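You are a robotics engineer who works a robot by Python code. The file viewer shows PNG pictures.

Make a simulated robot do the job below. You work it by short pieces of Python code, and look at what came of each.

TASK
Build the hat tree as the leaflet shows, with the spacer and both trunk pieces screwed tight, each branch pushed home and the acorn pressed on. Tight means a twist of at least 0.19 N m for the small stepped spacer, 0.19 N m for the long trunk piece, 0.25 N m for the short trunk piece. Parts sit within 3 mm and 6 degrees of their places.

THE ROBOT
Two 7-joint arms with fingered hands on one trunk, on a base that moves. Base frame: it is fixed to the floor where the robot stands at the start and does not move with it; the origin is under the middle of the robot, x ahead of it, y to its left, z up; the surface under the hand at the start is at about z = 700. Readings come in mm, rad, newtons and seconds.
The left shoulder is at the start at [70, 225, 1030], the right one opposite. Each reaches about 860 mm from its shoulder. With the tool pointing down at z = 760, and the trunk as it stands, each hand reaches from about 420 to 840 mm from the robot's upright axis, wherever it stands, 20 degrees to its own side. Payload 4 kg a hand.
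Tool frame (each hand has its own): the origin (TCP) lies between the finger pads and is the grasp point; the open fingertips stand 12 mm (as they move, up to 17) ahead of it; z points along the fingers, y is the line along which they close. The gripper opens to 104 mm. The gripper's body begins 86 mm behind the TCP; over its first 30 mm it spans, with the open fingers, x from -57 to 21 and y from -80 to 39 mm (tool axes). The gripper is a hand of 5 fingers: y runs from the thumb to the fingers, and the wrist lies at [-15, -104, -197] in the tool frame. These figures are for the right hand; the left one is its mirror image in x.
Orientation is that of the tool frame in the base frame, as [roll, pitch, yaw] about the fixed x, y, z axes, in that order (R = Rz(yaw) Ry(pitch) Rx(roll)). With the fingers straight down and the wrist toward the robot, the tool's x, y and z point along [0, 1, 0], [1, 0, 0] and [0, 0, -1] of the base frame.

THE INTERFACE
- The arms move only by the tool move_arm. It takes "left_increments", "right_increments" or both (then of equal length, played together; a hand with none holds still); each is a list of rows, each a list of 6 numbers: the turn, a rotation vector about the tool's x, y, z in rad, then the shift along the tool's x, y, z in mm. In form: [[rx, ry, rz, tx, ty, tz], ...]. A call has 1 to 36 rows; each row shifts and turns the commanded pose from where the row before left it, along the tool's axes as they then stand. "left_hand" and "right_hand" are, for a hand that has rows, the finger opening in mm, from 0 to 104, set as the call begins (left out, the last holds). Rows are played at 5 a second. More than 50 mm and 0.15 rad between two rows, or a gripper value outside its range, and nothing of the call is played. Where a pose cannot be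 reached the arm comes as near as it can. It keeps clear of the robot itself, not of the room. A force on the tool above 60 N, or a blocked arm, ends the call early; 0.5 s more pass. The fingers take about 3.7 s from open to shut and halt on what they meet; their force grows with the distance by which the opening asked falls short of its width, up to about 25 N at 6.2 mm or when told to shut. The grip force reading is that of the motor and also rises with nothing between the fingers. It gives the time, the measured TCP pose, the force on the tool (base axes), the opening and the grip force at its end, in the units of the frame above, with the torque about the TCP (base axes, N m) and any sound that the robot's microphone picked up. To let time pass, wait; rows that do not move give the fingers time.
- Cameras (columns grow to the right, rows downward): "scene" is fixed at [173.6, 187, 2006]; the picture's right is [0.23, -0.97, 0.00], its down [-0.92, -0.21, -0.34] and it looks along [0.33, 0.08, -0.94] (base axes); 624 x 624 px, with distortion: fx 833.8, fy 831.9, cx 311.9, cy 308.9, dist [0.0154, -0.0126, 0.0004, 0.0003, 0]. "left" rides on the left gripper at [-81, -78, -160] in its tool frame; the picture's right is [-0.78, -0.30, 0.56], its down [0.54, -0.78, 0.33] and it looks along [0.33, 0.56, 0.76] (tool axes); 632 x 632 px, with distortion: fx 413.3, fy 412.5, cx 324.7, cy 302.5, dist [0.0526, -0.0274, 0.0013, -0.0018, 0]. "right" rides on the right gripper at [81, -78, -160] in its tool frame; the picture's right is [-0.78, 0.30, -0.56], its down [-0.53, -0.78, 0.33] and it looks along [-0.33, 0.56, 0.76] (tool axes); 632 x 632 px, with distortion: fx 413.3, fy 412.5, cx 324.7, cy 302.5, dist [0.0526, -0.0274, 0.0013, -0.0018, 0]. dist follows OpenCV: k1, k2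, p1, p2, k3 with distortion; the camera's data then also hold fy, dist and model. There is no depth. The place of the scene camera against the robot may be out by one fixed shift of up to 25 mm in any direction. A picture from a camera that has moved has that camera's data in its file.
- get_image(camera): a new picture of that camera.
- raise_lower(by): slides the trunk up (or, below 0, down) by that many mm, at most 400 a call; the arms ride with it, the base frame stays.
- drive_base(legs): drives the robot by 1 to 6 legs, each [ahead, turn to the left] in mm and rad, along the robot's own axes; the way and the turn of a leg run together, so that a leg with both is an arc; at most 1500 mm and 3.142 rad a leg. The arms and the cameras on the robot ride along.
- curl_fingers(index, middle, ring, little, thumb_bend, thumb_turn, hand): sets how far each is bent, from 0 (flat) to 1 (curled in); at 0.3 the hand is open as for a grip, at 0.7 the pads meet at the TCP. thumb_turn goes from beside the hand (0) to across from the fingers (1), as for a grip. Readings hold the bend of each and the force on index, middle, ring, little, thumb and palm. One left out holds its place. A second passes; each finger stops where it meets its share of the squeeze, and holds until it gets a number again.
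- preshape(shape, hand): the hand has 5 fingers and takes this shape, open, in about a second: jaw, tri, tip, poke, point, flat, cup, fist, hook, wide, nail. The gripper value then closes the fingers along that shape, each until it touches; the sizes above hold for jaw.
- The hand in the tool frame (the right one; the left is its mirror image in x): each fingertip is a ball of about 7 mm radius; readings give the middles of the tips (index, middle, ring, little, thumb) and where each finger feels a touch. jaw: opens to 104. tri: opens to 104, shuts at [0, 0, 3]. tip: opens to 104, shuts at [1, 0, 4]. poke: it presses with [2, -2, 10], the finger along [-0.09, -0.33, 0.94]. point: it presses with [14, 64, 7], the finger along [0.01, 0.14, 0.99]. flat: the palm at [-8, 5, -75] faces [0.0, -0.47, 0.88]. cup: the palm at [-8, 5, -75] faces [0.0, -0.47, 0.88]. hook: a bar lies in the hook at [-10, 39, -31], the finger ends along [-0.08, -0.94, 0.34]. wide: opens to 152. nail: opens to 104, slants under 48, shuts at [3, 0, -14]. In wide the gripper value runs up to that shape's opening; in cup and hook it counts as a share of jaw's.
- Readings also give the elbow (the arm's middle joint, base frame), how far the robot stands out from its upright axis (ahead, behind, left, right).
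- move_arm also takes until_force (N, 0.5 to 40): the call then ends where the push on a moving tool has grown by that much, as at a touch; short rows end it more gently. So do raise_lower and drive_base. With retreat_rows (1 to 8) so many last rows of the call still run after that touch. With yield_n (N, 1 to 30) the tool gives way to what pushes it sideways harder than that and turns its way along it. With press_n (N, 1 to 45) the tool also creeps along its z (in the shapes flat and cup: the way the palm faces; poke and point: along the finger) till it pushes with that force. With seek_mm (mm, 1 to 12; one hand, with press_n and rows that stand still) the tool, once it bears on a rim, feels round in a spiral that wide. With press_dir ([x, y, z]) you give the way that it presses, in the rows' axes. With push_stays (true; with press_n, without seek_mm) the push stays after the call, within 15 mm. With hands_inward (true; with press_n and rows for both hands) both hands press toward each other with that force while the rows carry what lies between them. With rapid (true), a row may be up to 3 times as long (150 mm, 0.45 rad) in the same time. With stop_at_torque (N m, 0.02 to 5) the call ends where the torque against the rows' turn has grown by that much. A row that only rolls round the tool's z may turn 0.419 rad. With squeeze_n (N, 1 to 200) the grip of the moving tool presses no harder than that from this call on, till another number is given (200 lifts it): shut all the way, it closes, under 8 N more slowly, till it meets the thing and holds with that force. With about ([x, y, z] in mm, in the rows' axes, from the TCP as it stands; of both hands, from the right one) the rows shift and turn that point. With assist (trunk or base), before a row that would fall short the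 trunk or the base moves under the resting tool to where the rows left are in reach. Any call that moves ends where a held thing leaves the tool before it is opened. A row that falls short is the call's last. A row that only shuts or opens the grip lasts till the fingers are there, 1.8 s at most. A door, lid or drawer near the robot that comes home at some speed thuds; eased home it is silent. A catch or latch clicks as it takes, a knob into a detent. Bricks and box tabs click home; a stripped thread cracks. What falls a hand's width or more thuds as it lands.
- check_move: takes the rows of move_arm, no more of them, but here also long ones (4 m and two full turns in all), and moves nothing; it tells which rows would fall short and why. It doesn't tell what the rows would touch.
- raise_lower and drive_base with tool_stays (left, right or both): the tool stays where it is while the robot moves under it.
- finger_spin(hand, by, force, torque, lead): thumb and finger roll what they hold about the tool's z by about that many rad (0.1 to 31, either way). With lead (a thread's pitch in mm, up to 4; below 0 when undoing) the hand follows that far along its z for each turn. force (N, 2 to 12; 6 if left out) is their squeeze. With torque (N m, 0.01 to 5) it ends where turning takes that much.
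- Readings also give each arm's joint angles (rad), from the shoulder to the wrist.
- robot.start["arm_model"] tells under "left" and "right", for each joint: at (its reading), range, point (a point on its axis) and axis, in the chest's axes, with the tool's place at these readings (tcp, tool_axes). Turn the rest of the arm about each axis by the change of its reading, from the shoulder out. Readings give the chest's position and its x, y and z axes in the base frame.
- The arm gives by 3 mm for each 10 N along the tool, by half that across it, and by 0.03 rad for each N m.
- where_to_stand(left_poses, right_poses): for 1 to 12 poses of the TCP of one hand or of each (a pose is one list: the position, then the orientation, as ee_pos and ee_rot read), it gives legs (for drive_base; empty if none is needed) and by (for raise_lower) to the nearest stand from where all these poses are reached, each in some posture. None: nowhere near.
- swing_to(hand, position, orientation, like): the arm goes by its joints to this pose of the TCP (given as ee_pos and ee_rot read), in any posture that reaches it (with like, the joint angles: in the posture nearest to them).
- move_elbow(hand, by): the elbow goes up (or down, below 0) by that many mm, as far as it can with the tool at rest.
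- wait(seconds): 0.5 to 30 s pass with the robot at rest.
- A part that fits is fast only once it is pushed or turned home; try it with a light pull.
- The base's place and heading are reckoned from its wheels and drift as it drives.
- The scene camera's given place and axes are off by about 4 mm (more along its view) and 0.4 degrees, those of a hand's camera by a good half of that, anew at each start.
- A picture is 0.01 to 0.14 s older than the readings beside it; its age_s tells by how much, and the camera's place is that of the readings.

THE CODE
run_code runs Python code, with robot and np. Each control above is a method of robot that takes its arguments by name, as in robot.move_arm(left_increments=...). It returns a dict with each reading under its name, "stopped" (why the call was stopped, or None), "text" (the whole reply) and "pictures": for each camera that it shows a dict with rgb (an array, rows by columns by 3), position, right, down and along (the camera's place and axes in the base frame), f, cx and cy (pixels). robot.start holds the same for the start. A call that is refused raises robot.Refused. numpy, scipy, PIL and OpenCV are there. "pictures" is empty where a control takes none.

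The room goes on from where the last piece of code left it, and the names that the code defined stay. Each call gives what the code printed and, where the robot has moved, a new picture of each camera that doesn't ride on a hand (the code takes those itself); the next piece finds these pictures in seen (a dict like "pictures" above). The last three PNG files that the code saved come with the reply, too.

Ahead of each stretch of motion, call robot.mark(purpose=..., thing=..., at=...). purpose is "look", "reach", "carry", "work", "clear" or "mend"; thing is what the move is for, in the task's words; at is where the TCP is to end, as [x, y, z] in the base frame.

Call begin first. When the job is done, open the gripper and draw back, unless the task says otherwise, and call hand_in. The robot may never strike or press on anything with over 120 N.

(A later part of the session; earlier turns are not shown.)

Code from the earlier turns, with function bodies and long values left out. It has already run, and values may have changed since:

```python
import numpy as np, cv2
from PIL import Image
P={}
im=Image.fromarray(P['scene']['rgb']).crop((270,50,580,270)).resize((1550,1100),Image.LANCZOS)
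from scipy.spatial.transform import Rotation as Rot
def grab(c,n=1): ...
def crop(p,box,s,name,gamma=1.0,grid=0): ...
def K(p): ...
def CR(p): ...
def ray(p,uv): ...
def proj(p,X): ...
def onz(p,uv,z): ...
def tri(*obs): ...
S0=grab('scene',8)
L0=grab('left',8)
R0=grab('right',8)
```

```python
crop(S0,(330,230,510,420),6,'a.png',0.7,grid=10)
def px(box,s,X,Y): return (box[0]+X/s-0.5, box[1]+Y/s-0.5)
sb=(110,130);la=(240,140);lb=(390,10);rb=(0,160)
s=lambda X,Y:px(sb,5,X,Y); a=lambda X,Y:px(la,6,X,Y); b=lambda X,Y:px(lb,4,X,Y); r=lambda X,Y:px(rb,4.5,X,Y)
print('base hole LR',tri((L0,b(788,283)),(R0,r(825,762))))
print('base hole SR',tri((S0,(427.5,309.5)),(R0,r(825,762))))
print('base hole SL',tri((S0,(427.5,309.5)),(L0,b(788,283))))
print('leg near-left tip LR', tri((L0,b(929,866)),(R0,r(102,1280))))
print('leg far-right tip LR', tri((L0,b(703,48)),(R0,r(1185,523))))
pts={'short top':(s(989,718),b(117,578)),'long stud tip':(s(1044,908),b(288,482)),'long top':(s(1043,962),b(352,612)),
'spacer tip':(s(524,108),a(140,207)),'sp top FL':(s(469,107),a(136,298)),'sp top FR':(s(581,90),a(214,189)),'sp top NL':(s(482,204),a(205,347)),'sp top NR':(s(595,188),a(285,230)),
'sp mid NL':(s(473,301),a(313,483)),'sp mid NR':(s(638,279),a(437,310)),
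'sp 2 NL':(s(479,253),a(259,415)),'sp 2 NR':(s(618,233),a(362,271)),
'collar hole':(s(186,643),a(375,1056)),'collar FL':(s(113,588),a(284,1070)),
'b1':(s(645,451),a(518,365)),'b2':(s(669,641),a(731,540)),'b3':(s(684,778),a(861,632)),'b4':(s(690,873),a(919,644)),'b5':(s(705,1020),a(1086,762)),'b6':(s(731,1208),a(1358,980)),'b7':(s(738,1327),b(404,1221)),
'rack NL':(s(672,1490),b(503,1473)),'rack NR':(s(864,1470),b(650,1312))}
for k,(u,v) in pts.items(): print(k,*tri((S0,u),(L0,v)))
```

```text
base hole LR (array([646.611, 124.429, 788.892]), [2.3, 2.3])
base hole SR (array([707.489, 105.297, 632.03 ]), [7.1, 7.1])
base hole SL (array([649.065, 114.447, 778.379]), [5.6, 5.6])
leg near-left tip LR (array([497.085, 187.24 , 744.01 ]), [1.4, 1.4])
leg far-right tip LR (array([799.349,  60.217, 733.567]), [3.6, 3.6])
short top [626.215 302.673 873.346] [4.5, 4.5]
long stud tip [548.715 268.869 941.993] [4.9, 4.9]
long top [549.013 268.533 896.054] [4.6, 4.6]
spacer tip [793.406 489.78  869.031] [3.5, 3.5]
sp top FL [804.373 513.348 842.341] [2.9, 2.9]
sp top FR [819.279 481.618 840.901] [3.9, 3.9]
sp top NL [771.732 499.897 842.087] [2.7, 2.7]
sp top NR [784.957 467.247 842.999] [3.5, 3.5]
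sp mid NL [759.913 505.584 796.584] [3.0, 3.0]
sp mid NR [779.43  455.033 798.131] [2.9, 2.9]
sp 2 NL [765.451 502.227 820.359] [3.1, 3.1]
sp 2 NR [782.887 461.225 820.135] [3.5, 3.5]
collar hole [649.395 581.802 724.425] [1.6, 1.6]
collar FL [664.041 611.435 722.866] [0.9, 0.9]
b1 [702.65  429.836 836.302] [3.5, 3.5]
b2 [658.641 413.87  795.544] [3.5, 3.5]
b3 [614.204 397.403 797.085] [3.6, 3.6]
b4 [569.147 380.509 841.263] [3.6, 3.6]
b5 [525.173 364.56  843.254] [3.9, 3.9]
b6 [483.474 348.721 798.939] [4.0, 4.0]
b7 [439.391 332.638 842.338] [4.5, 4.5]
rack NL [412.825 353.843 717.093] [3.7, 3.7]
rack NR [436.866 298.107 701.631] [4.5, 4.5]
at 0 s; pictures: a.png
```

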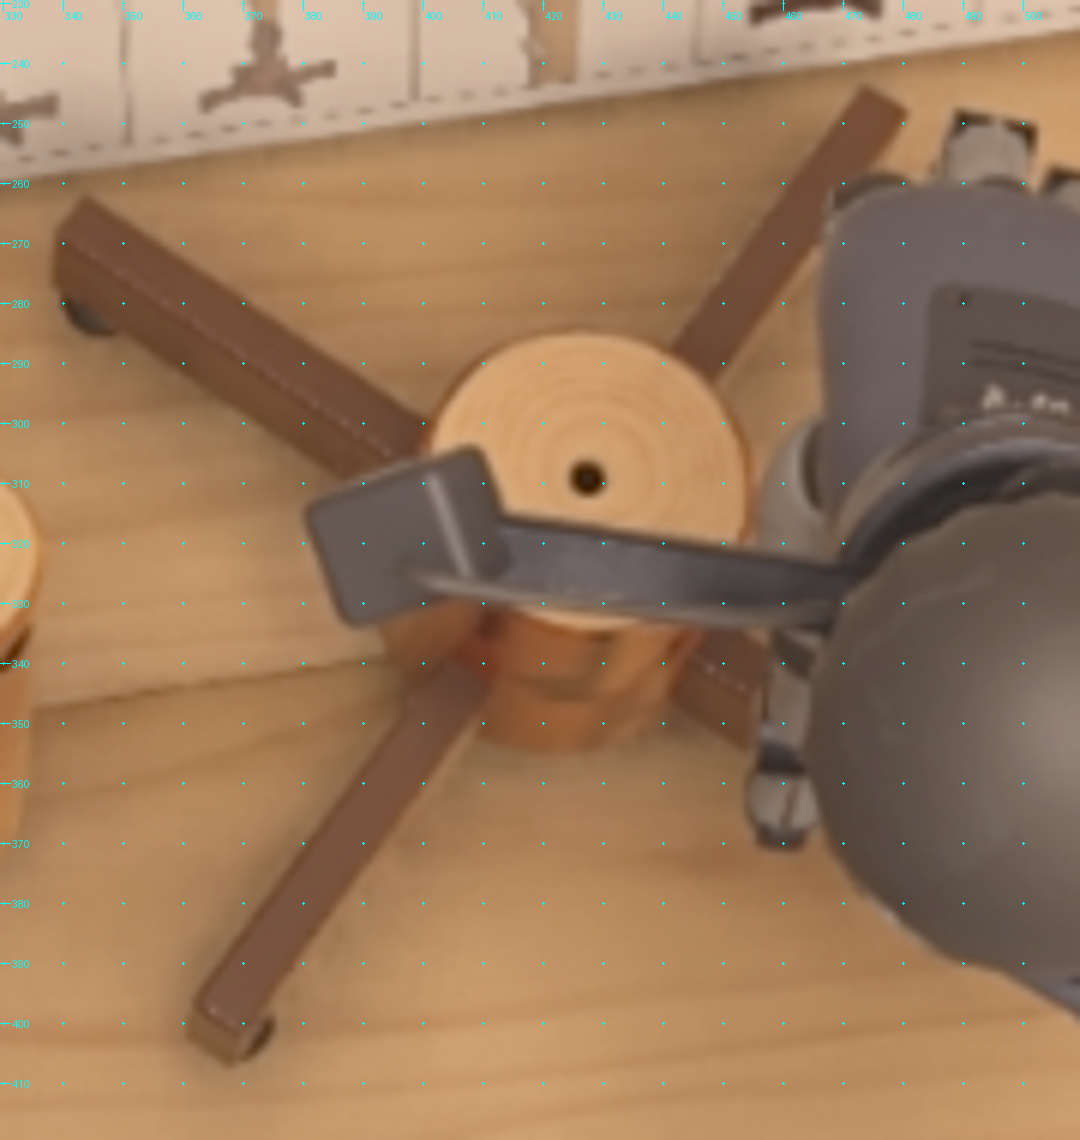

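```python
th=np.radians(20.2)
def uv_(X): return np.array([X[0]*np.cos(th)+X[1]*np.sin(th),-X[0]*np.sin(th)+X[1]*np.cos(th),X[2]])
for k,u in {'table NL':(124,496),'table near':(540,434),'table FL':(99,184),'table far':(620,115),'leaf BL':(299,263),'leaf BR':(545,229)}.items():
    X=onz(S0,u,700); print(k,X,uv_(X))
for k,o in {'leaf TL':[(S0,(281,98)),(L0,(260,59))],'leaf TR':[(S0,(565,61)),(R0,(431,113))],'table NL':[(S0,(124,496)),(L0,(455,559))],'floor leg tip':[(S0,(197,496)),(L0,(527,488))],'floor hub':[(S0,(120,565)),(L0,(512,585))]}.items():
    X,e=tri(*o); print(k,X,uv_(X),e)
for z in (0,200,300): print('base front',z,onz(S0,(385,590),z))
for u in [(252,500),(540,455)]: print('table leg',onz(S0,u,0),uv_(onz(S0,u,0)))
crop(S0,(0,400,624,624),2.4,'a.png',0.6,grid=40)
print(robot.where_to_stand(left_poses=[[793,490,810,np.pi,0,np.pi/2+th],[647,122,870,np.pi,0,np.pi/2],[649,582,715,np.pi,0,np.pi/2+th]],right_poses=[[647,122,870,np.pi,0,np.pi/2]])['text'])
# rectify leaflet
src=np.float32([[281,98],[565.5,61],[544.5,229.5],[298.5,263]])
H=cv2.getPerspectiveTransform(src,np.float32([[0,0],[1600,0],[1600,1130],[0,1130]]))
Image.fromarray(cv2.warpPerspective(S0['rgb'],H,(1600,1130),flags=cv2.INTER_CUBIC)).save('b.png')
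```

```text
table NL [268.989 505.758 700.   ] [427.081 381.769 700.   ]
table near [ 509.094 -104.571  700.   ] [ 441.673 -273.928  700.   ]
table FL [776.568 710.825 700.   ] [974.25  398.957 700.   ]
table far [1123.79  -166.569  700.   ] [ 997.154 -544.366  700.   ]
leaf BL [708.85 333.29 700.  ] [780.335  68.025 700.   ]
leaf BR [866.224 -64.92  700.   ] [ 790.528 -360.033  700.   ]
leaf TL [855.333 395.055 955.641] [939.136  75.412 955.641] [3.6, 3.6]
leaf TR [1008.197    3.626  966.936] [ 947.438 -344.725  966.936] [9.7, 9.7]
table NL [275.002 511.79  690.707] [434.808 385.353 690.707] [6.4, 6.4]
floor leg tip [347.089 493.231 141.358] [496.052 343.044 141.358] [7.3, 7.3]
floor hub [178.328 658.912 -30.161] [394.88  556.808 -30.161] [16.3, 16.3]
base front 0 [252.406  34.581   0.   ]
base front 200 [244.549  49.778 200.   ]
base front 300 [240.621  57.376 300.   ]
table leg [378.987 379.641   0.   ] [486.766 225.427   0.   ]
table leg [ 638.217 -267.652    0.   ] [ 506.543 -471.565    0.   ]
legs: [[0.0, 0.464], [167.7, 0.0], [0.0, -0.464]]
by: 0.0
at 0 s; pictures: scene, a.png, b.png
```

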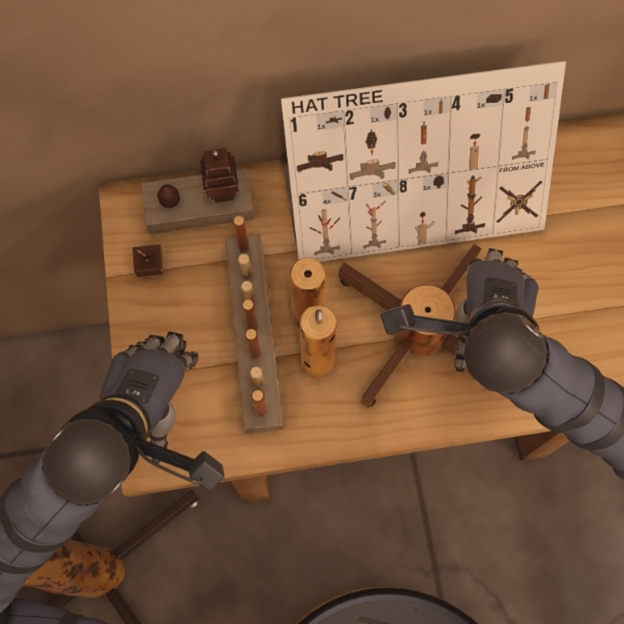

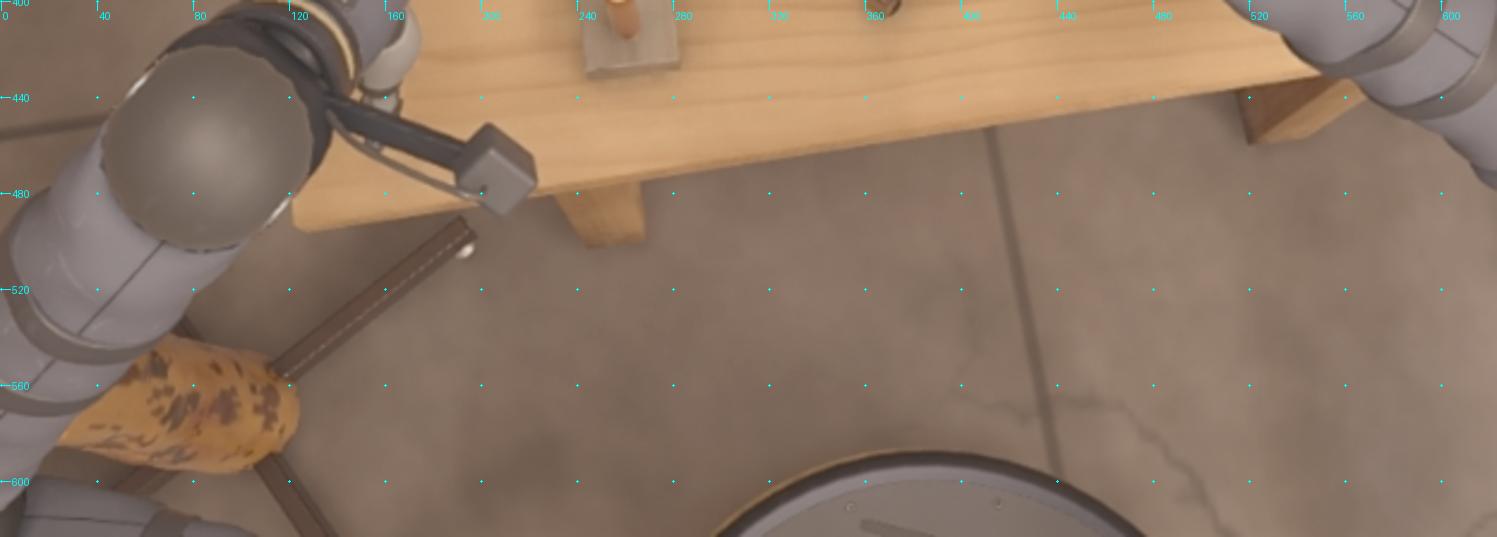

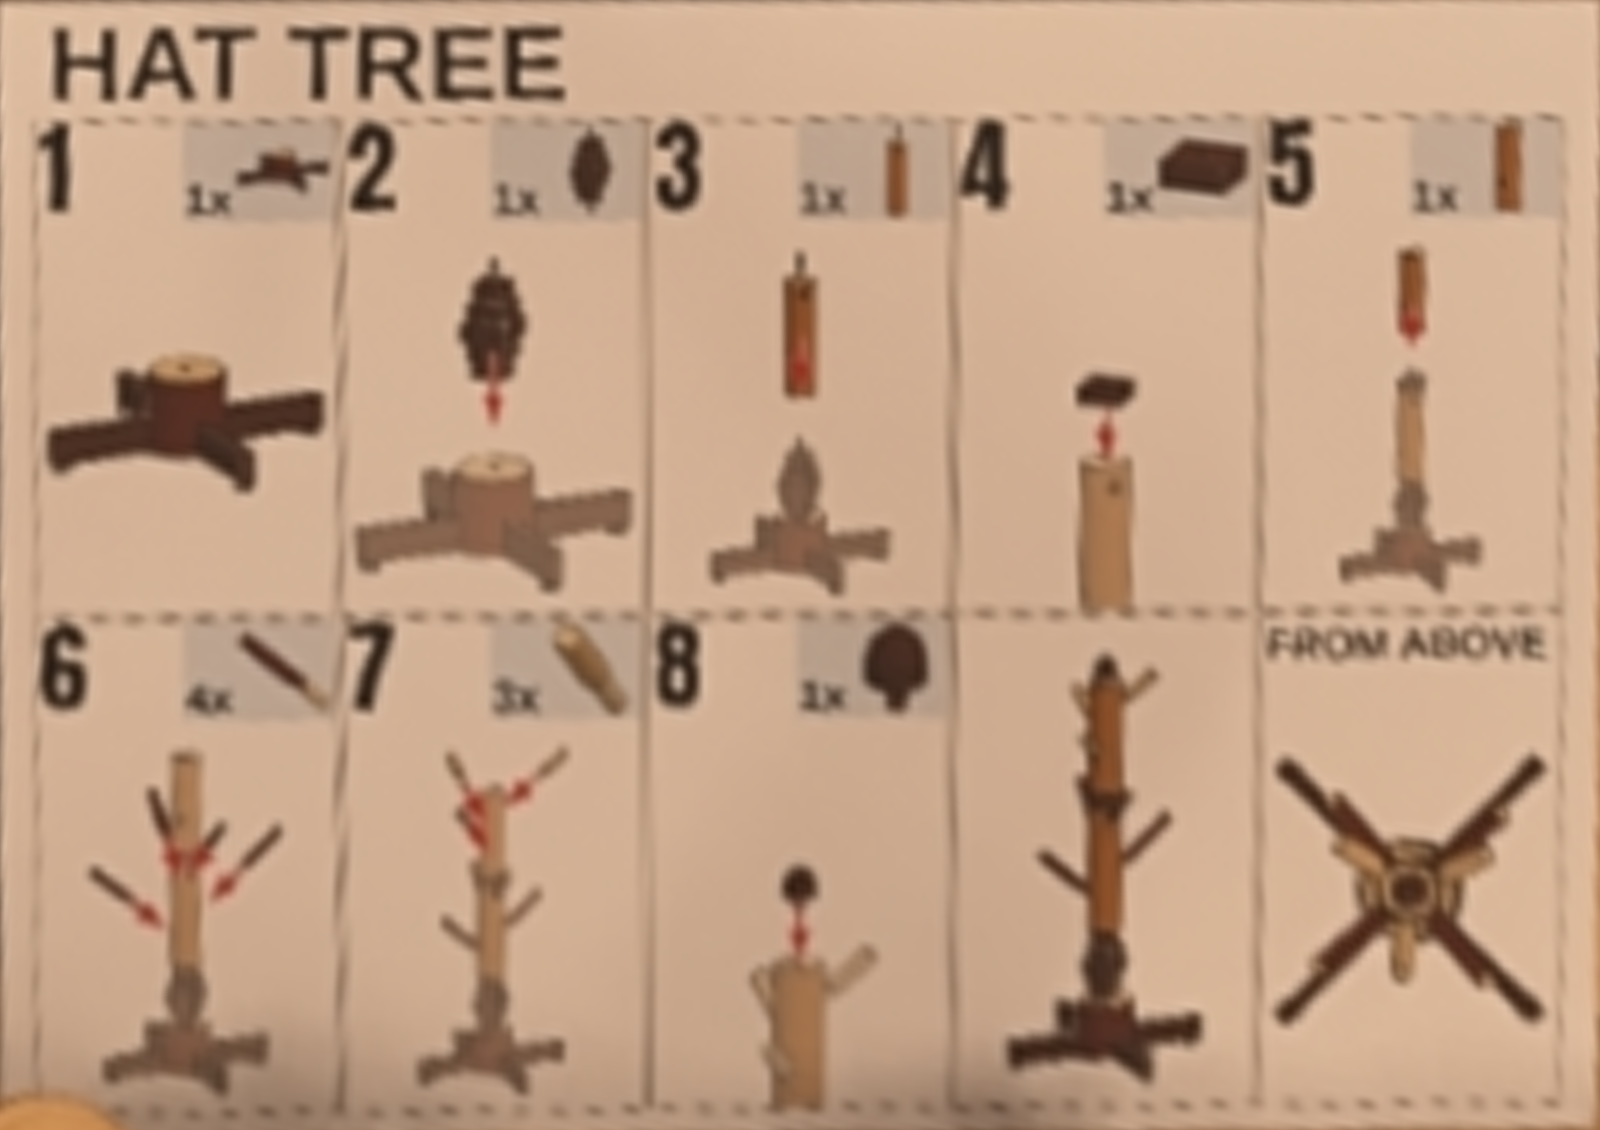

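```python
crop(S0,(0,460,220,624),6,'a.png',0.6,grid=20)
crop(L0,(380,450,632,632),5,'b.png',0.5,grid=20)
for z in (0,50,100):
    print(z,'S tip',onz(S0,(195,493),z),'L tip',onz(L0,(525,487),z),'L tip2',onz(L0,(401,557),z),'S hub',onz(S0,(100,567),z),'L hub',onz(L0,(510,608),z))
```

```text
0 S tip [364.445 515.112   0.   ] L tip [360.236 527.101   0.   ] L tip2 [319.949 912.106   0.   ] S hub [154.362 681.954   0.   ] L hub [151.989 691.888   0.   ]
50 S tip [359.688 506.934  50.   ] L tip [357.146 518.665  50.   ] L tip2 [318.513 887.857  50.   ] S hub [154.842 669.618  50.   ] L hub [157.452 676.684  50.   ]
100 S tip [354.931 498.756 100.   ] L tip [354.056 510.229 100.   ] L tip2 [317.078 863.608 100.   ] S hub [155.321 657.281 100.   ] L hub [162.915 661.48  100.   ]
at 0 s; pictures: a.png, b.png
```

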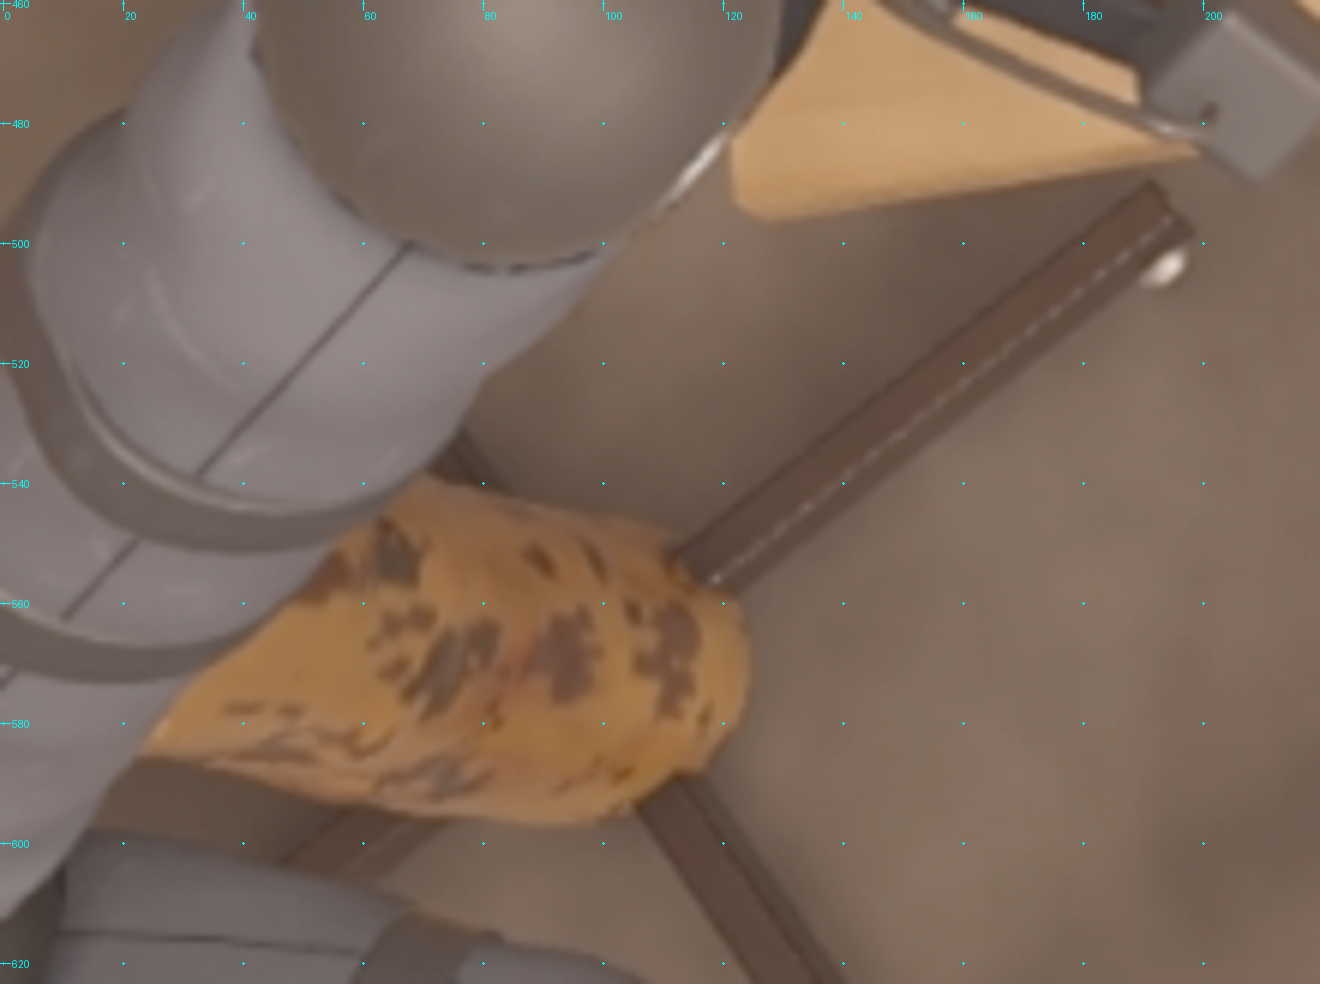

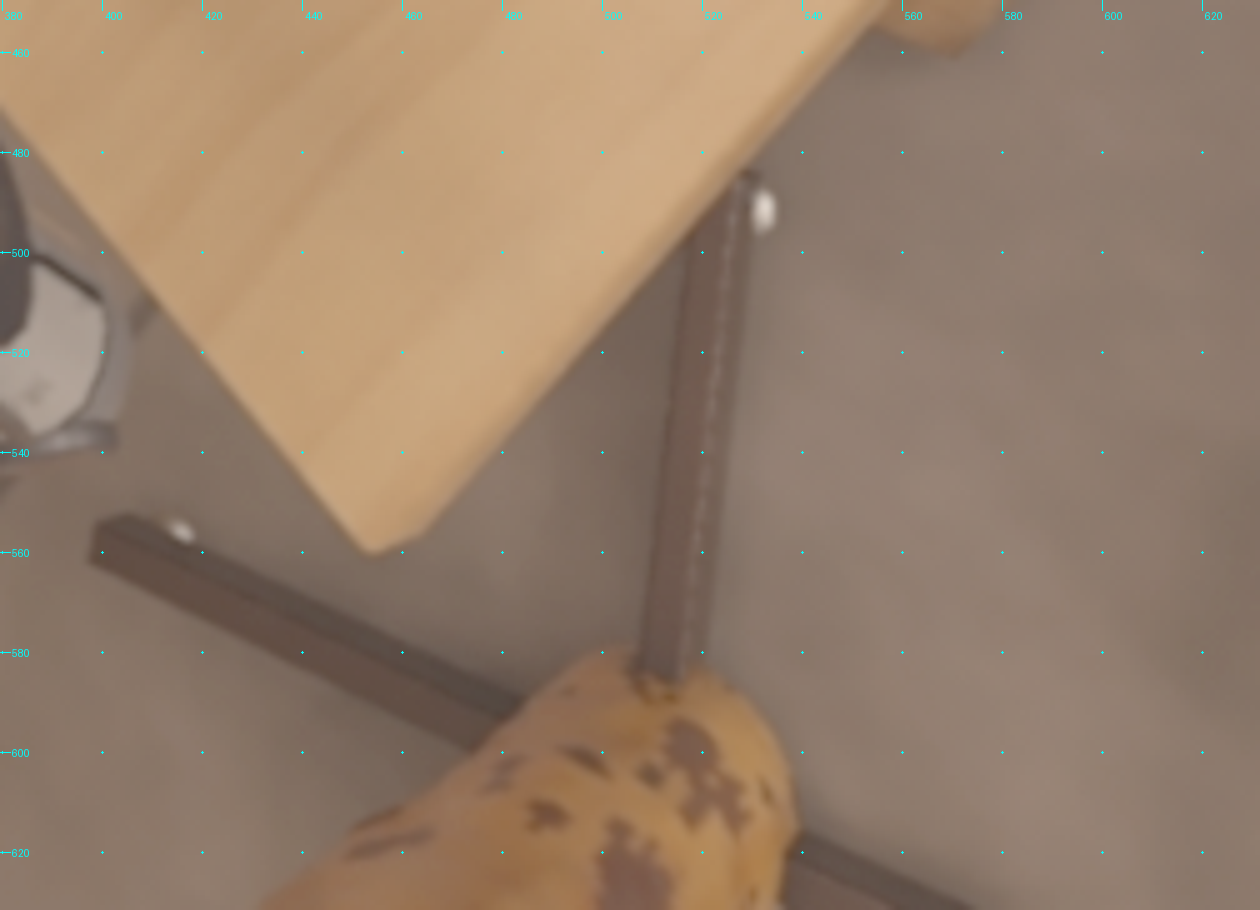

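```python
AM=robot.start['arm_model']
def rotm(a,t):
    a=np.asarray(a,float);a=a/np.linalg.norm(a);Kx=np.array([[0,-a[2],a[1]],[a[2],0,-a[0]],[-a[1],a[0],0]])
    return np.eye(3)+np.sin(t)*Kx+(1-np.cos(t))*Kx@Kx
MD={s:{k:np.array(v,float) for k,v in AM[s].items()} for s in AM}
def fk(s,q,ch=None):
    m=MD[s];R=np.eye(3);t=np.zeros(3)
    if ch is not None: t=np.array(ch[0],float);R=ch[1]
    pts=[];axs=[]
    for i in range(7):
        p=m['point'][i];a=m['axis'][i]
        pts.append(R@p+t);axs.append(R@a)
        Ri=rotm(a,q[i]-m['at'][i]); t=R@(p-Ri@p)+t; R=R@Ri
    return R@m['tcp']+t, R@m['tool_axes'].T, np.array(pts),np.array(axs)
def chest(x,y,h,z): return (np.array([x,y,z],float),rotm([0,0,1],h))
def ik(s,p,R,q0,ch,it=40,null=0.0):
    q=np.array(q0,float);lo,hi=MD[s]['range'].T
    for k in range(it):
        pp,RR,pts,axs=fk(s,q,ch)
        e=np.r_[(p-pp)/300,cv2.Rodrigues(R@RR.T)[0].ravel()]
        if np.linalg.norm(e)<3e-4: break
        J=np.vstack([np.cross(axs,pp-pts).T/300,axs.T])
        n=np.linalg.norm(e); e2=e*min(1,0.4/n)
        for _ in range(3):
            dq=J.T@np.linalg.solve(J@J.T+1e-3*np.eye(6),e2)
            bad=((q+dq>hi)&(q>hi-1e-3))|((q+dq<lo)&(q<lo+1e-3))
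            if not bad.any(): break
            J[:,bad]=0
        q=np.clip(q+dq,lo,hi)
    return q,np.linalg.norm(e)
RD=np.array([[0,1,0],[1,0,0],[0,0,-1.]]).T
def Rdown(yaw_deg): return rotm([0,0,1],np.radians(yaw_deg))@RD
def pose(st,s): return np.array(st[s+'_ee_pos'],float),Rot.from_euler('xyz',st[s+'_ee_rot']).as_matrix()
st=robot.start
for s_ in ('left','right'):
    print(s_,fk(s_,st[s_+'_joint angles'],chest(0,0,0,1030))[0])
    p,R,pts,axs=fk(s_,np.zeros(7)); print(p,'\n',R,'\n',np.c_[pts,axs])
```

```text
left [ 362.287  402.052 1059.238]
[  34.696  210.    -860.197] 
 [[-0.     0.799 -0.602]
 [ 1.     0.     0.   ]
 [ 0.    -0.602 -0.799]] 
 [[  69.8    154.8      0.1      0.      -1.      -0.   ]
 [  69.796  224.8      0.101    1.      -0.       0.   ]
 [  69.891  224.793  -98.827   -0.      -0.       1.   ]
 [  89.96   224.909 -329.83     0.      -1.      -0.   ]
 [  69.972  224.928 -428.959   -0.      -0.       1.   ]
 [  69.963  224.998 -639.774    0.      -1.      -0.   ]
 [  70.024  224.967 -694.755   -0.      -0.       1.   ]]
right [ 542.754   92.428 1065.981]
[  34.542 -210.142 -860.463] 
 [[-0.     0.799 -0.602]
 [ 1.     0.     0.   ]
 [ 0.    -0.602 -0.799]] 
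 [[  69.8   -155.2      0.       0.      -1.      -0.   ]
 [  69.814 -225.2     -0.016   -1.       0.      -0.   ]
 [  69.843 -225.205  -99.024    0.       0.      -1.   ]
 [  89.837 -225.15  -330.058   -0.      -1.      -0.   ]
 [  69.856 -225.152 -429.262    0.       0.      -1.   ]
 [  69.861 -225.169 -640.058   -0.      -1.      -0.   ]
 [  69.881 -225.17  -695.038    0.       0.      -1.   ]]
at 0 s; pictures: none, as the robot has not moved
```

```python
import warnings; warnings.filterwarnings('ignore')
LO,HI=MD['left']['range'].T
T0=np.array([[0,0.7986,-0.6018],[1,0,0],[0,-0.6018,-0.7986]])
My=np.diag([1,-1,1.]);Mx=np.diag([-1,1,1.])
SH=np.array([70,225,0.])
_q4=np.linspace(0.13,2.7,400); E0=np.array([20,0,-330.])
_d=np.array([np.linalg.norm(E0+rotm([0,-1,0],t)@np.array([-20,0,-310.])) for t in _q4])
def aik(s,p,R,ch,sw):
    """analytic IK for array of swivels (0=elbow down, +90=out). returns q[n,2 wrist branches,7], elbow[n,3], wrist, margin[n,2]"""
    pc=ch[1].T@(p-ch[0]);Rc=ch[1].T@R
    if s=='right': pc=My@pc;Rc=My@Rc@Mx
    W=pc+Rc@np.array([15,-104.3,-197.2]);v=W-SH;d=np.linalg.norm(v)
    if d>_d[0]-3 or d<_d[-1]: return None
    q4=np.interp(-d,-_d,_q4);R4=rotm([0,-1,0],q4);w0=E0+R4@np.array([-20,0,-310.]);a0=w0/np.linalg.norm(w0)
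    n0=np.cross([0,1,0],a0);B0=np.c_[a0,n0,np.cross(a0,n0)]
    a=v/d;ref=np.array([-0.35,0,-1.]);n=ref-a*(ref@a);n/=np.linalg.norm(n);m=np.cross(a,n)
    sw=np.atleast_1d(sw);N=np.cos(sw)[:,None]*n+np.sin(sw)[:,None]*m
    B=np.stack([np.tile(a,(len(sw),1)),N,np.cross(a,N)],2);R3=B@B0.T
    e=Rot.from_matrix(R3).as_euler('YXZ');wrap=lambda x,c=0:(x-c+np.pi)%(2*np.pi)-np.pi+c
    qa=np.c_[wrap(-e[:,0],.9),e[:,1],e[:,2]];qb=np.c_[wrap(-e[:,0]+np.pi,.9),wrap(np.pi-e[:,1],1),wrap(e[:,2]+np.pi)]
    mg=lambda q:np.minimum(q-LO[:3],HI[:3]-q).min(1)
    q3=np.where((mg(qa)>=np.minimum(mg(qb),0))[:,None],qa,qb)
    R7=np.transpose(R3@R4,(0,2,1))@Rc@T0.T
    e=Rot.from_matrix(R7).as_euler('ZYZ')
    w1=np.c_[e[:,0],-e[:,1],e[:,2]];w2=np.c_[wrap(e[:,0]+np.pi),e[:,1],wrap(e[:,2]+np.pi)]
    Q=np.stack([np.c_[q3,np.full(len(sw),q4),w] for w in (w1,w2)],1)
    E=SH+R3@E0;S=SH.copy()
    if s=='right':E=E@My;W=My@W;S=My@S
    return Q,E@ch[1].T+ch[0],ch[1]@W+ch[0],np.minimum(Q-LO,HI-Q).min(2),ch[1]@S+ch[0]
SW=np.radians(np.arange(-30,181,5.))
for s_ in ('left','right'):
    p,R=pose(st,s_);Q,E,W,M,_=aik(s_,p,R,chest(0,0,0,1030),SW)
    i=np.argmin(np.linalg.norm(E-st[s_+'_elbow'],axis=1));print(np.degrees(SW[i]),Q[i],E[i])
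TREE=np.array([647,122.])
for s_ in ('left','right'):
  for z,cz in [(890,1030),(890,1200),(1075,1200),(1075,1400),(1265,1400)]:
    print(s_,z,cz)
    for swd in (45,90,120):
        out=[]
        for yaw in range(-180,181,30):
            o=aik(s_,np.r_[TREE,z],Rdown(yaw),chest(120,0,0,cz),np.radians(swd))
            out.append('     --     ' if o is None else '%4d%4d%4d'%tuple(np.degrees(o[0][0,0,4:]))+('' if o[3][0,0]>0 else '!'))
        print('  ',swd,'|'.join(out))
```

```text
29.999999999999996 [[ 0.655  1.514  0.263  2.104  1.663 -1.833  0.54 ]
 [ 0.655  1.514  0.263  2.104 -1.479  1.833 -2.602]] [  93.594  554.761 1030.979]
80.0 [[ 1.693 -0.121 -0.938  1.312  0.817 -1.998  1.086]
 [ 1.693 -0.121 -0.938  1.312 -2.324  1.998 -2.055]] [ 391.795 -169.185 1081.312]
left 890 1030
   45   82-144-121!|  94-129 -92!|  96-113 -65|  88 -99 -38|  72 -94  -7|  52-101  22|  30-117  45!|  10-133  62!|  -1-145  80!|   1-155 107!|  26-160 152!|  60-155-158!|  82-144-121!
   90  118-122-127!| 127-106-102| 129 -86 -76| 121 -67 -46|  99 -57  -5|  73 -66  39|  59 -88  73|  56-111 100|  60-127 125!|  72-135 152!|  87-136-179!| 103-132-153!| 118-122-127!
   120  139-110-137| 150 -95-114| 155 -75 -92| 150 -52 -64| 126 -35 -18|  85 -41  45|  71 -64  84|  73 -88 111|  82-104 133|  95-114 155| 109-118 176!| 124-117-161!| 139-110-137
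left 890 1200
   45   65-131-138!|  78-118-108!|  83-103 -81|  77 -87 -52|  60 -78 -20|  37 -80  14|  15 -93  45|   2-111  70|  -1-126  93!|   5-137 121!|  23-141 155!|  45-139-170!|  65-131-138!
   90  105-109-136| 116 -95-112| 119 -76 -86| 110 -55 -54|  82 -44  -7|  49 -53  44|  36 -76  79|  37 -98 106|  46-113 131|  60-120 154!|  75-121 177!|  91-118-159!| 105-109-136
   120  130 -97-143| 142 -83-122| 147 -62-100| 143 -38 -72| 101 -20  -8|  48 -34  68|  43 -59 101|  53 -80 124|  68 -93 143|  84-100 161| 100-103 178!| 116-103-163| 130 -97-143
left 1075 1200
   45   84-145-120!|  95-130 -91!|  97-113 -64|  90-100 -37|  74 -95  -6|  53-102  22|  31-118  45!|  11-134  61!|  -2-147  78!|   0-156 105!|  26-161 151!|  61-156-157!|  84-145-120!
   90  119-123-126!| 128-107-101| 130 -88 -76| 122 -68 -46| 101 -59  -5|  75 -67  39|  61 -89  72|  57-112  99|  61-128 124!|  72-136 151!|  88-137 179!| 104-133-152!| 119-123-126!
   120  140-112-137| 150 -97-114| 155 -76 -91| 151 -53 -64| 127 -36 -18|  88 -42  43|  74 -65  82|  75 -89 109|  83-105 132|  95-115 154!| 110-119 176!| 125-119-161!| 140-112-137
left 1075 1400
   45   63-129-139!|  77-117-110!|  82-101 -82|  76 -86 -54|  59 -76 -21|  36 -78  14|  14 -91  45|   1-109  70|  -1-124  94!|   5-135 122!|  23-139 155!|  44-137-171!|  63-129-139!
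   90  104-108-137| 115 -94-113| 118 -75 -87| 109 -54 -55|  80 -43  -7|  47 -52  44|  34 -75  80|  35 -96 106|  45-111 131|  59-118 154!|  74-120 177!|  90-117-160!| 104-108-137
   120  130 -96-144| 141 -82-122| 147 -61-101| 143 -37 -73|  99 -19  -8|  45 -33  70|  41 -59 102|  51 -79 124|  67 -92 144|  83 -99 161|  99-102 178!| 115-102-164| 130 -96-144
left 1265 1400
   45   83-144-121!|  94-129 -91!|  96-113 -65|  89 -99 -37|  73 -94  -7|  52-101  22|  30-117  45!|  10-133  62!|  -1-146  80!|   1-155 107!|  26-160 151!|  61-156-158!|  83-144-121!
   90  118-122-126!| 127-107-101| 129 -87 -76| 121 -68 -46|  99 -58  -5|  74 -66  39|  60 -89  73|  56-111 100|  60-127 125!|  72-135 152!|  87-137 179!| 104-132-153!| 118-122-126!
   120  139-111-137| 150 -96-114| 155 -75 -92| 151 -52 -64| 126 -35 -18|  86 -41  44|  72 -65  84|  74 -88 110|  83-104 133|  95-114 155| 109-119 176!| 124-118-161!| 139-111-137
right 890 1030
   45      --     |     --     |     --     |   1-132 126!|  -8-133  96!|  -7-126  71!|   5-115  50!|  24-103  28|  46 -94   2|  66 -94 -28|  77-103 -61|  73-115-101!|     --     
   90      --     |     --     |     --     |  52-128 137!|  48-126 122!|  45-116 102!|  47-101  80|  56 -81  53|  76 -66  17| 101 -66 -25| 117 -83 -64| 117-107-102|     --     
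   120      --     |     --     |     --     |  83-122 140!|  78-113 130|  71-100 112|  68 -83  91|  74 -61  63|  97 -45  19| 130 -50 -35| 146 -72 -74| 145-103-106|     --     
right 890 1200
   45      --     |     --     |     --     |     --     |  -4-118 108!|  -7-109  82|   0 -96  57|  17 -83  29|  39 -76  -3|  61 -79 -39|  72 -90 -74|     --     |     --     
   90      --     |     --     |     --     |     --     |  44-111 129|  37-102 109|  34 -87  87|  41 -67  59|  63 -51  18|  95 -53 -33| 113 -71 -75|     --     |     --     
   120      --     |     --     |     --     |     --     |  73 -99 136!|  62 -88 121|  53 -72 102|  53 -51  76|  77 -32  28| 125 -36 -42| 143 -61 -83|     --     |     --     
right 1075 1200
   45      --     |     --     |     --     |   1-132 125!|  -9-134  95!|  -7-127  70!|   5-116  49!|  25-105  28|  47 -96   2|  67 -95 -28|  78-104 -61|     --     |     --     
   90      --     |     --     |     --     |  52-128 136!|  48-127 121!|  45-117 101!|  48-102  79|  58 -83  53|  77 -68  17| 102 -68 -25| 118 -84 -63|     --     |     --     
   120      --     |     --     |     --     |  83-123 138!|  78-114 129|  72-101 111|  70 -83  90|  75 -62  62|  98 -46  18| 131 -51 -35| 146 -74 -73|     --     |     --     
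right 1075 1400
   45      --     |     --     |     --     |     --     |  -4-116 109!|  -7-108  83|   0 -94  58|  16 -81  30|  39 -74  -3|  60 -77 -40|  71 -89 -75|     --     |     --     
   90      --     |     --     |     --     |     --     |  44-109 129|  36-101 110|  33 -85  87|  39 -66  59|  62 -50  17|  95 -51 -34| 113 -70 -76|     --     |     --     
   120      --     |     --     |     --     |     --     |  72 -98 136!|  61 -87 121|  52 -71 103|  51 -50  76|  75 -30  29| 125 -35 -43| 143 -60 -85|     --     |     --     
right 1265 1400
   45      --     |     --     |     --     |   1-132 126!|  -8-133  96!|  -7-126  71!|   5-116  50!|  24-104  28|  46 -95   2|  66 -94 -28|  77-103 -61|  73-115-101!|     --     
   90      --     |     --     |     --     |  52-128 137!|  48-126 122!|  45-117 102!|  47-101  80|  57 -82  53|  77 -67  17| 102 -67 -25| 117 -83 -64| 117-108-102|     --     
   120      --     |     --     |     --     |  83-122 140!|  78-113 129|  72-101 112|  69 -83  91|  74 -61  62|  97 -46  18| 130 -50 -35| 146 -73 -73| 145-104-106|     --
at 0 s; pictures: none, as the robot has not moved
```

```python
from scipy.spatial.transform import Slerp
from scipy.ndimage import gaussian_filter1d
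ST=dict(robot.start)
def upd(r,show=None):
    global ST
    ST.update({k:v for k,v in r.items() if k!='pictures'})
    if show:
        for s in (['left','right'] if show=='both' else [show]):
            p,R=pose(ST,s)
            print(s,'p',p,'rot',ST[s+'_ee_rot'],'F',ST[s+'_wrist_force'],'T',ST[s+'_wrist_torque'],'open',ST[s+'_opening'],'ff',ST[s+'_finger forces'],'\n   q',ST[s+'_joint angles'],'elb',ST[s+'_elbow'])
        known=tuple(k for k in robot.start if k not in('stopped','text'))
        print('   t',ST['time'],'chest',ST['chest position'],'stopped',r['stopped'],[l for l in r['text'].split('\n') if not l.startswith(known)])
    return r
def curch():
    u,s,v=np.linalg.svd(np.array(ST['chest axes']).T); return (np.array(ST['chest position'],float),u@v)
def path(p0,R0,wps,v=40,w=0.13,blend=0.8,n=None):
    P=[np.array(p0,float)]+[np.array(x[0],float) for x in wps];Rs=[R0]+[x[1] for x in wps]
    T=[0]
    for i in range(1,len(P)):
        T.append(T[-1]+max(np.linalg.norm(P[i]-P[i-1])/v,Rot.from_matrix(Rs[i-1].T@Rs[i]).magnitude()/w,1e-3))
    T=np.array(T);L=T[-1];tt=np.linspace(0,L,600)
    PP=np.stack([np.interp(tt,T,np.array(P)[:,k]) for k in range(3)],1)
    if len(P)>2 and blend>0:
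        ext=np.vstack([2*PP[0]-PP[:0:-1],PP,2*PP[-1]-PP[-2::-1]])
        PP=gaussian_filter1d(ext,min(blend*0.6/L*600,140),axis=0)[599:1199]
    if n is None: n=int(np.ceil(L+(1.5 if L>1.5 else 0.5)))
    k=np.arange(n)+0.5; sp=np.minimum(1,np.minimum(k,n-k)/1.5); u=np.clip(np.cumsum(sp)/sp.sum()*L,0,L)
    sl=Slerp(T,Rot.from_matrix(Rs))
    return [(np.array([np.interp(x,tt,PP[:,k]) for k in range(3)]),sl(x).as_matrix()) for x in u]
def torows(p0,R0,ps):
    rows=[]
    for p,R in ps:
        rows.append([float(x) for x in np.r_[Rot.from_matrix(R0.T@R).as_rotvec(),R0.T@(p-p0)]]);p0,R0=p,R
    return rows
def plan(left=None,right=None,v=40,w=0.13,blend=0.8,n=None):
    d={s:x for s,x in (('left',left),('right',right)) if x}
    if n is None: n=max(len(path(*pose(ST,s),x,v,w,blend)) for s,x in d.items())
    return {s:path(*pose(ST,s),x,v,w,blend,n) for s,x in d.items()}
def go(left=None,right=None,v=40,w=0.13,blend=0.8,n=None,check=False,**kw):
    pl=plan(left,right,v,w,blend,n)
    a={s+'_increments':torows(*pose(ST,s),ps) for s,ps in pl.items()}
    if check: 
        print(len(list(a.values())[0]),'rows:',robot.check_move(**a)['text']);return
    r=upd(robot.move_arm(**a,**kw),'both' if len(pl)==2 else list(pl)[0])
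    for s,ps in pl.items():
        p,R=pose(ST,s);print('   err',s,p-ps[-1][0],Rot.from_matrix(R@ps[-1][1].T).as_rotvec())
    return r
IM={}
def snap(name,c,n=6):
    p=grab(c,n); p['cam']=c; p['st']=dict(ST); p['epoch']=EPOCH; IM[name]=p; return p
EPOCH=0
for nme,p,c in (('S0',S0,'scene'),('L0',L0,'left'),('R0',R0,'right')):
    p['cam']=c;p['st']=dict(ST);p['epoch']=0;IM[nme]=p
tgt=[([620,480,965],Rdown(21))]
go(left=tgt,check=True)
robot.mark(purpose='reach',thing='small stepped spacer',at=[793,490,832])
upd(robot.preshape(shape='tri',hand='left'),'left');print(ST['left_fingertips'],ST['left_bend'])
go(left=tgt,left_hand=70);print(ST['left_fingertips'],ST['left_bend'],ST['stands out'])
L1=snap('L1','left');crop(L1,(0,0,632,632),2,'a.png',0.7,grid=50)
```

```text
9 rows: every row is in reach
left fingertips at the last pose, as now bent (base frame): [[677.0, 494.0, 962.0], [672.0, 510.0, 961.0], [667.0, 527.0, 965.0], [659.0, 540.0, 984.0], [566.0, 458.0, 962.0]]
left p [ 361.4  403.4 1060.1] rot [-3.141, 0.0, 1.571] F [0.9, -0.1, 0.3] T [-0.02, -0.02, -0.01] open 102.1 ff [0.1, 0.0, 0.0, 0.0, 0.0, 0.0] 
   q [0.312, 1.546, 0.579, 2.107, 1.679, -1.792, 0.538] elb [86.3, 555.6, 1037.2]
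   t 0.9 chest [-0.2, -0.3, 1031.6] stopped None []
[[-7.9, 58.4, 3.0], [9.2, 59.5, 4.0], [25.3, -8.0, -51.0], [36.2, -9.5, -55.5], [-0.1, -59.0, 2.4]] [0.31, 0.3, 0.92, 0.92, 0.3, 0.97]
left p [ 458.1  432.3 1023.1] rot [-3.129, 0.011, 1.704] F [0.5, 0.2, 1.3] T [0.03, 0.0, 0.01] open 69.9 ff [0.0, 0.1, 0.1, 0.0, 0.0, 0.0] 
   q [0.026, 1.805, 0.415, 1.909, 1.625, -1.351, 0.567] elb [85.8, 545.2, 1117.2]
   t 2.4 chest [-1.7, -0.6, 1030.1] stopped stopped in row 5 (left hand): the arm was blocked (forearm on something outside); the commanded pose is now the measured one ["left joints allow a turn about the tool's z of: [2.269, -2.443]", 'the left forearm leant on something, up to 32 N', 'hardest press of base, trunk or arm so far: 31 N', 'stops so far: 1', 'stopped in row 5 (left hand): the arm was blocked (forearm on something outside); the commanded pose is now the measured one']
   err left [-161.9  -47.7   58.1] [-0.014  0.01  -0.233]
[[-8.4, 42.4, 3.1], [9.0, 42.1, 4.6], [24.9, -6.9, -55.0], [35.4, -8.3, -60.5], [-0.1, -42.6, 2.8]] [0.43, 0.43, 0.95, 0.96, 0.43, 0.99] [618.0, 270.0, 616.0, 308.0]
at 2 s; hardest press of base, trunk or arm so far: 31 N; pictures: scene, a.png
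```

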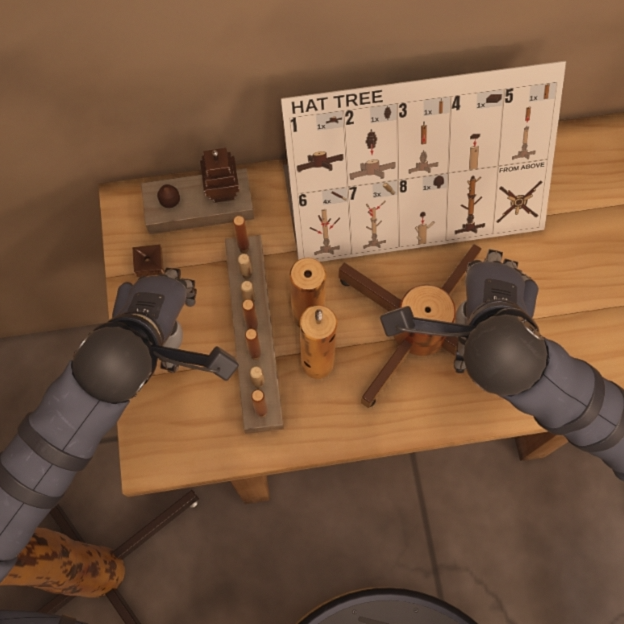

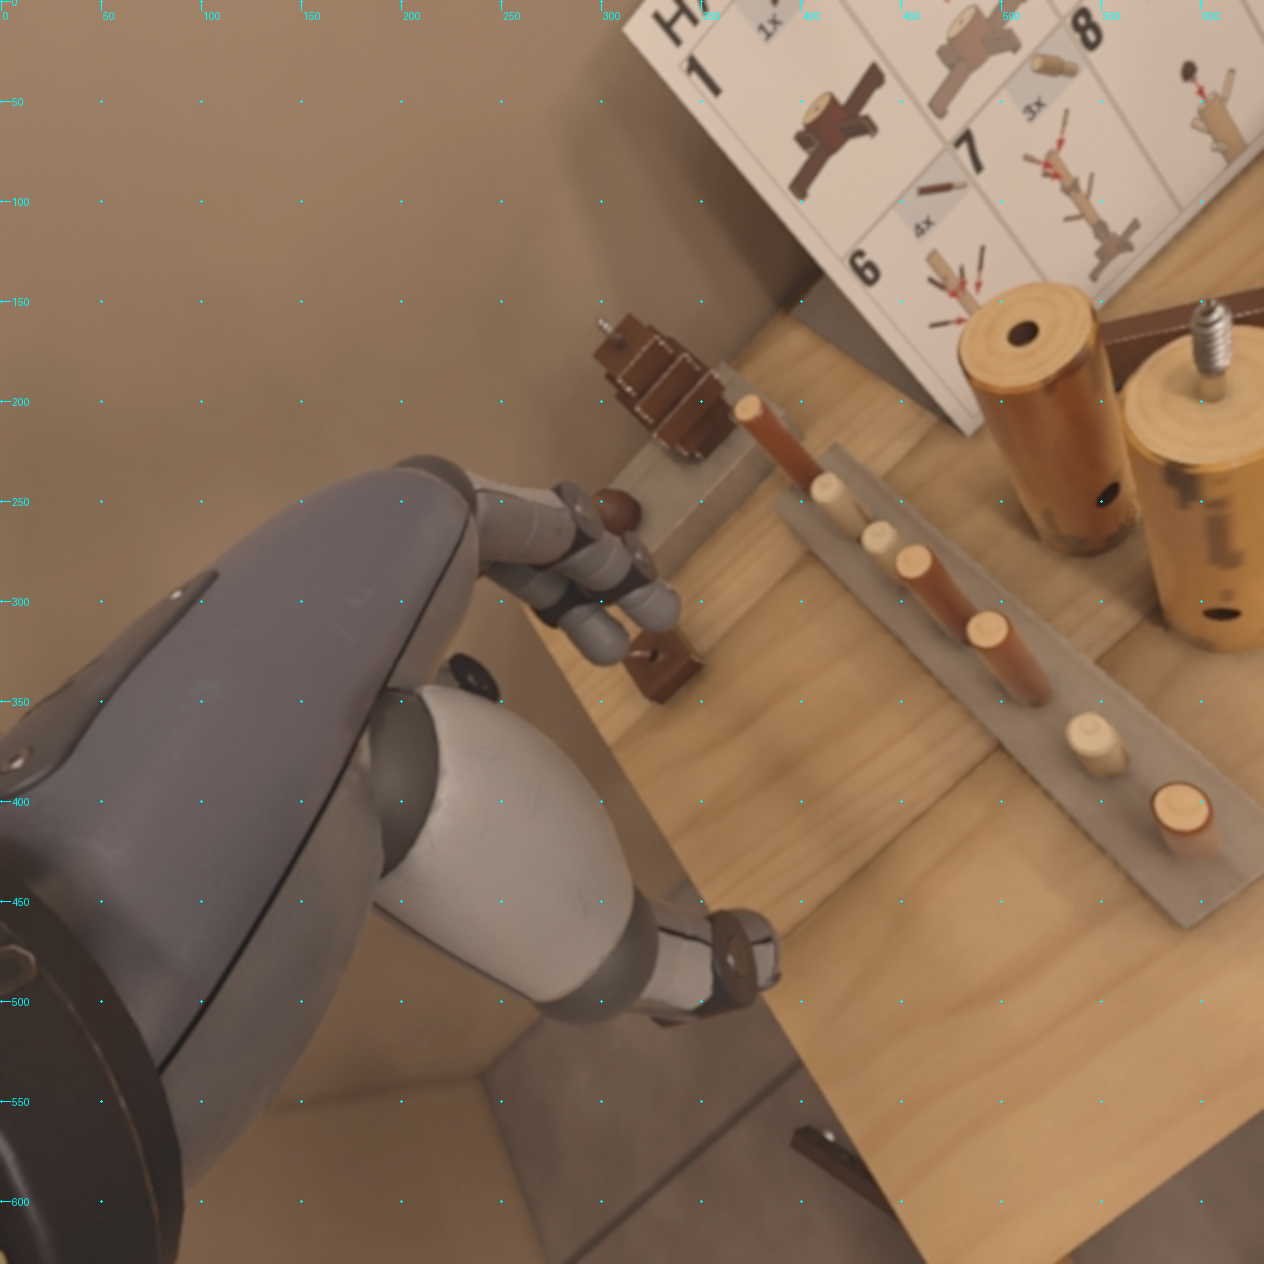

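```python
MOUNT={}
for c,p in (('left',L0),('right',R0)):
    pp,R=pose(p['st'],c); MOUNT[c]=(R.T@(p['position']-pp),R.T@CR(p)); print(c,MOUNT[c])
def vcam(c,p,R):
    q={k:IM['L0'][k] for k in('f','fy','cx','cy','dist')};C=R@MOUNT[c][1]
    q.update(position=p+R@MOUNT[c][0],right=C[:,0],down=C[:,1],along=C[:,2]);return q
HANDPOLY=np.array([[632,320],[560,260],[440,205],[315,255],[320,310],[385,330],[320,410],[235,510],[245,570],[330,540],[470,480],[570,632],[632,632]],np.float32)
def visible(c,p,R,X,m=15):
    Xc=(np.atleast_2d(X)-(p+R@MOUNT[c][0]))@(R@MOUNT[c][1]);out=[]
    for x in Xc:
        u=(324.7+413*x[0]/max(x[2],1e-3),302.5+413*x[1]/max(x[2],1e-3))
        ok=x[2]>0 and m<u[0]<632-m and m<u[1]<632-m
        if ok: ok=cv2.pointPolygonTest(HANDPOLY,(float(u[0] if c=='right' else min(631,649-u[0])),float(u[1])),False)<0
        out.append(ok)
    return np.array(out)
p0,R0_=pose(ST,'right');WR=np.array([-15,-104,-197.]);W0=p0+R0_@WR;q0=np.array(ST['right_joint angles'])
T=np.array([[157,680,950],[157,680,1650],[0,560,1100],[320,680,1200],[157,680,1300],[86,545,1117],[50,520,1500]],float)
rng=np.random.default_rng(0);best=[]
for R in Rot.random(40000,random_state=1).as_matrix():
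    ang=np.arccos(np.clip((np.trace(R0_.T@R)-1)/2,-1,1))
    if ang>2.3: continue
    W=np.array([480,-60,1200])+rng.uniform(-1,1,3)*[60,80,60];p=W-R@WR
    if not visible('right',p,R,T).all(): continue
    o=aik('right',p,R,curch(),SW)
    if o is None: continue
    ok=o[3][:,0]>0.1
    if ok.any():
        dq=np.linalg.norm(o[0][ok,0]-q0,axis=1);best.append((ang,dq.min(),p,R,o[0][ok,0][dq.argmin()]))
best.sort(key=lambda x:x[0]+.3*x[1])
for b_ in best[:4]: print(b_)
```

```text
left (array([ -81.999,  -76.51 , -157.091]), array([[-0.775,  0.535,  0.335],
       [-0.296, -0.777,  0.556],
       [ 0.558,  0.332,  0.761]]))
right (array([  79.877,  -78.441, -161.295]), array([[-0.775, -0.535, -0.336],
       [ 0.295, -0.777,  0.557],
       [-0.559,  0.333,  0.76 ]]))
(np.float64(1.8579444226589483), np.float64(1.5630515653227877), array([ 344.145,  193.274, 1227.309]), array([[-0.802,  0.292, -0.52 ],
       [-0.267,  0.604,  0.751],
       [ 0.534,  0.741, -0.407]]), array([ 1.214, -0.284, -0.395,  1.67 ,  1.51 , -1.15 ,  0.338]))
(np.float64(1.9170687884289481), np.float64(1.4445949454359233), array([ 404.134,  137.61 , 1190.98 ]), array([[-0.024,  0.478, -0.878],
       [-0.122,  0.87 ,  0.477],
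       [ 0.992,  0.119,  0.037]]), array([ 1.118, -0.261, -0.253,  1.432,  1.761, -1.436,  0.908]))
(np.float64(1.9223239377332038), np.float64(1.4982734049288486), array([ 412.029,  122.011, 1322.852]), array([[-0.467,  0.644, -0.606],
       [-0.345,  0.498,  0.795],
       [ 0.814,  0.581, -0.011]]), array([ 1.288, -0.258, -0.17 ,  1.566,  1.508, -1.096,  0.759]))
(np.float64(1.9017562227409965), np.float64(1.636268629512762), array([ 341.423,   78.379, 1250.428]), array([[-0.882,  0.187, -0.432],
       [-0.271,  0.548,  0.791],
       [ 0.384,  0.815, -0.433]]), array([ 1.212, -0.28 , -0.064,  1.827,  1.532, -1.459,  0.31 ]))
at 2 s; hardest press of base, trunk or arm so far: 31 N; pictures: none, as the robot has not moved
```

```python
R=best[1][3];p=best[1][2]+[30,-30,-10]
robot.mark(purpose='look',thing='obstacle at the left elbow',at=list(p))
go(right=[(p,R)])
R1=snap('R1','right');crop(R1,(0,0,632,632),2,'a.png',0.7,grid=50)
for nme in IM:
    c=IM[nme]['cam']
    if c!='scene':
        pp,R=pose(IM[nme]['st'],c);print(nme,R.T@(IM[nme]['position']-pp),Rot.from_matrix(R.T@CR(IM[nme])).as_rotvec())
print(proj(R1,[[157,680,z] for z in range(700,1800,200)]),proj(R1,ST['left_elbow']))
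```

```text
right p [ 435.9  108.9 1177.8] rot [1.327, -1.449, -1.829] F [0.0, -0.2, -0.5] T [0.01, 0.0, -0.02] open 103.9 ff [0.1, 0.1, 0.0, 0.0, 0.0, 0.0] 
   q [1.218, 0.009, -0.511, 1.339, 2.128, -1.281, 0.733] elb [387.3, -218.1, 933.0]
   t 6.7 chest [-1.7, -1.1, 1030.2] stopped None ["right joints allow a turn about the tool's z of: [1.571, -0.873]", 'the left forearm leant on something, up to 28 N', 'hardest press of base, trunk or arm so far: 31 N', 'stops so far: 1']
   err right [ 1.766  1.29  -3.18 ] [-0.004 -0.006 -0.002]
L0 [ -81.999  -76.51  -157.091] [-0.676 -0.671 -2.506]
R0 [  79.877  -78.441 -161.295] [-0.677  0.673  2.506]
L1 [ -82.002  -77.02  -158.15 ] [-0.675 -0.672 -2.509]
R1 [  79.863  -78.36  -161.375] [-0.672  0.672  2.508]
[[423.679 414.492]
 [357.654 362.423]
 [284.359 304.881]
 [201.22  239.953]
 [104.81  164.993]
 [ -6.987  78.181]] [238.883 359.976]
at 7 s; hardest press of base, trunk or arm so far: 31 N; pictures: scene, a.png
```

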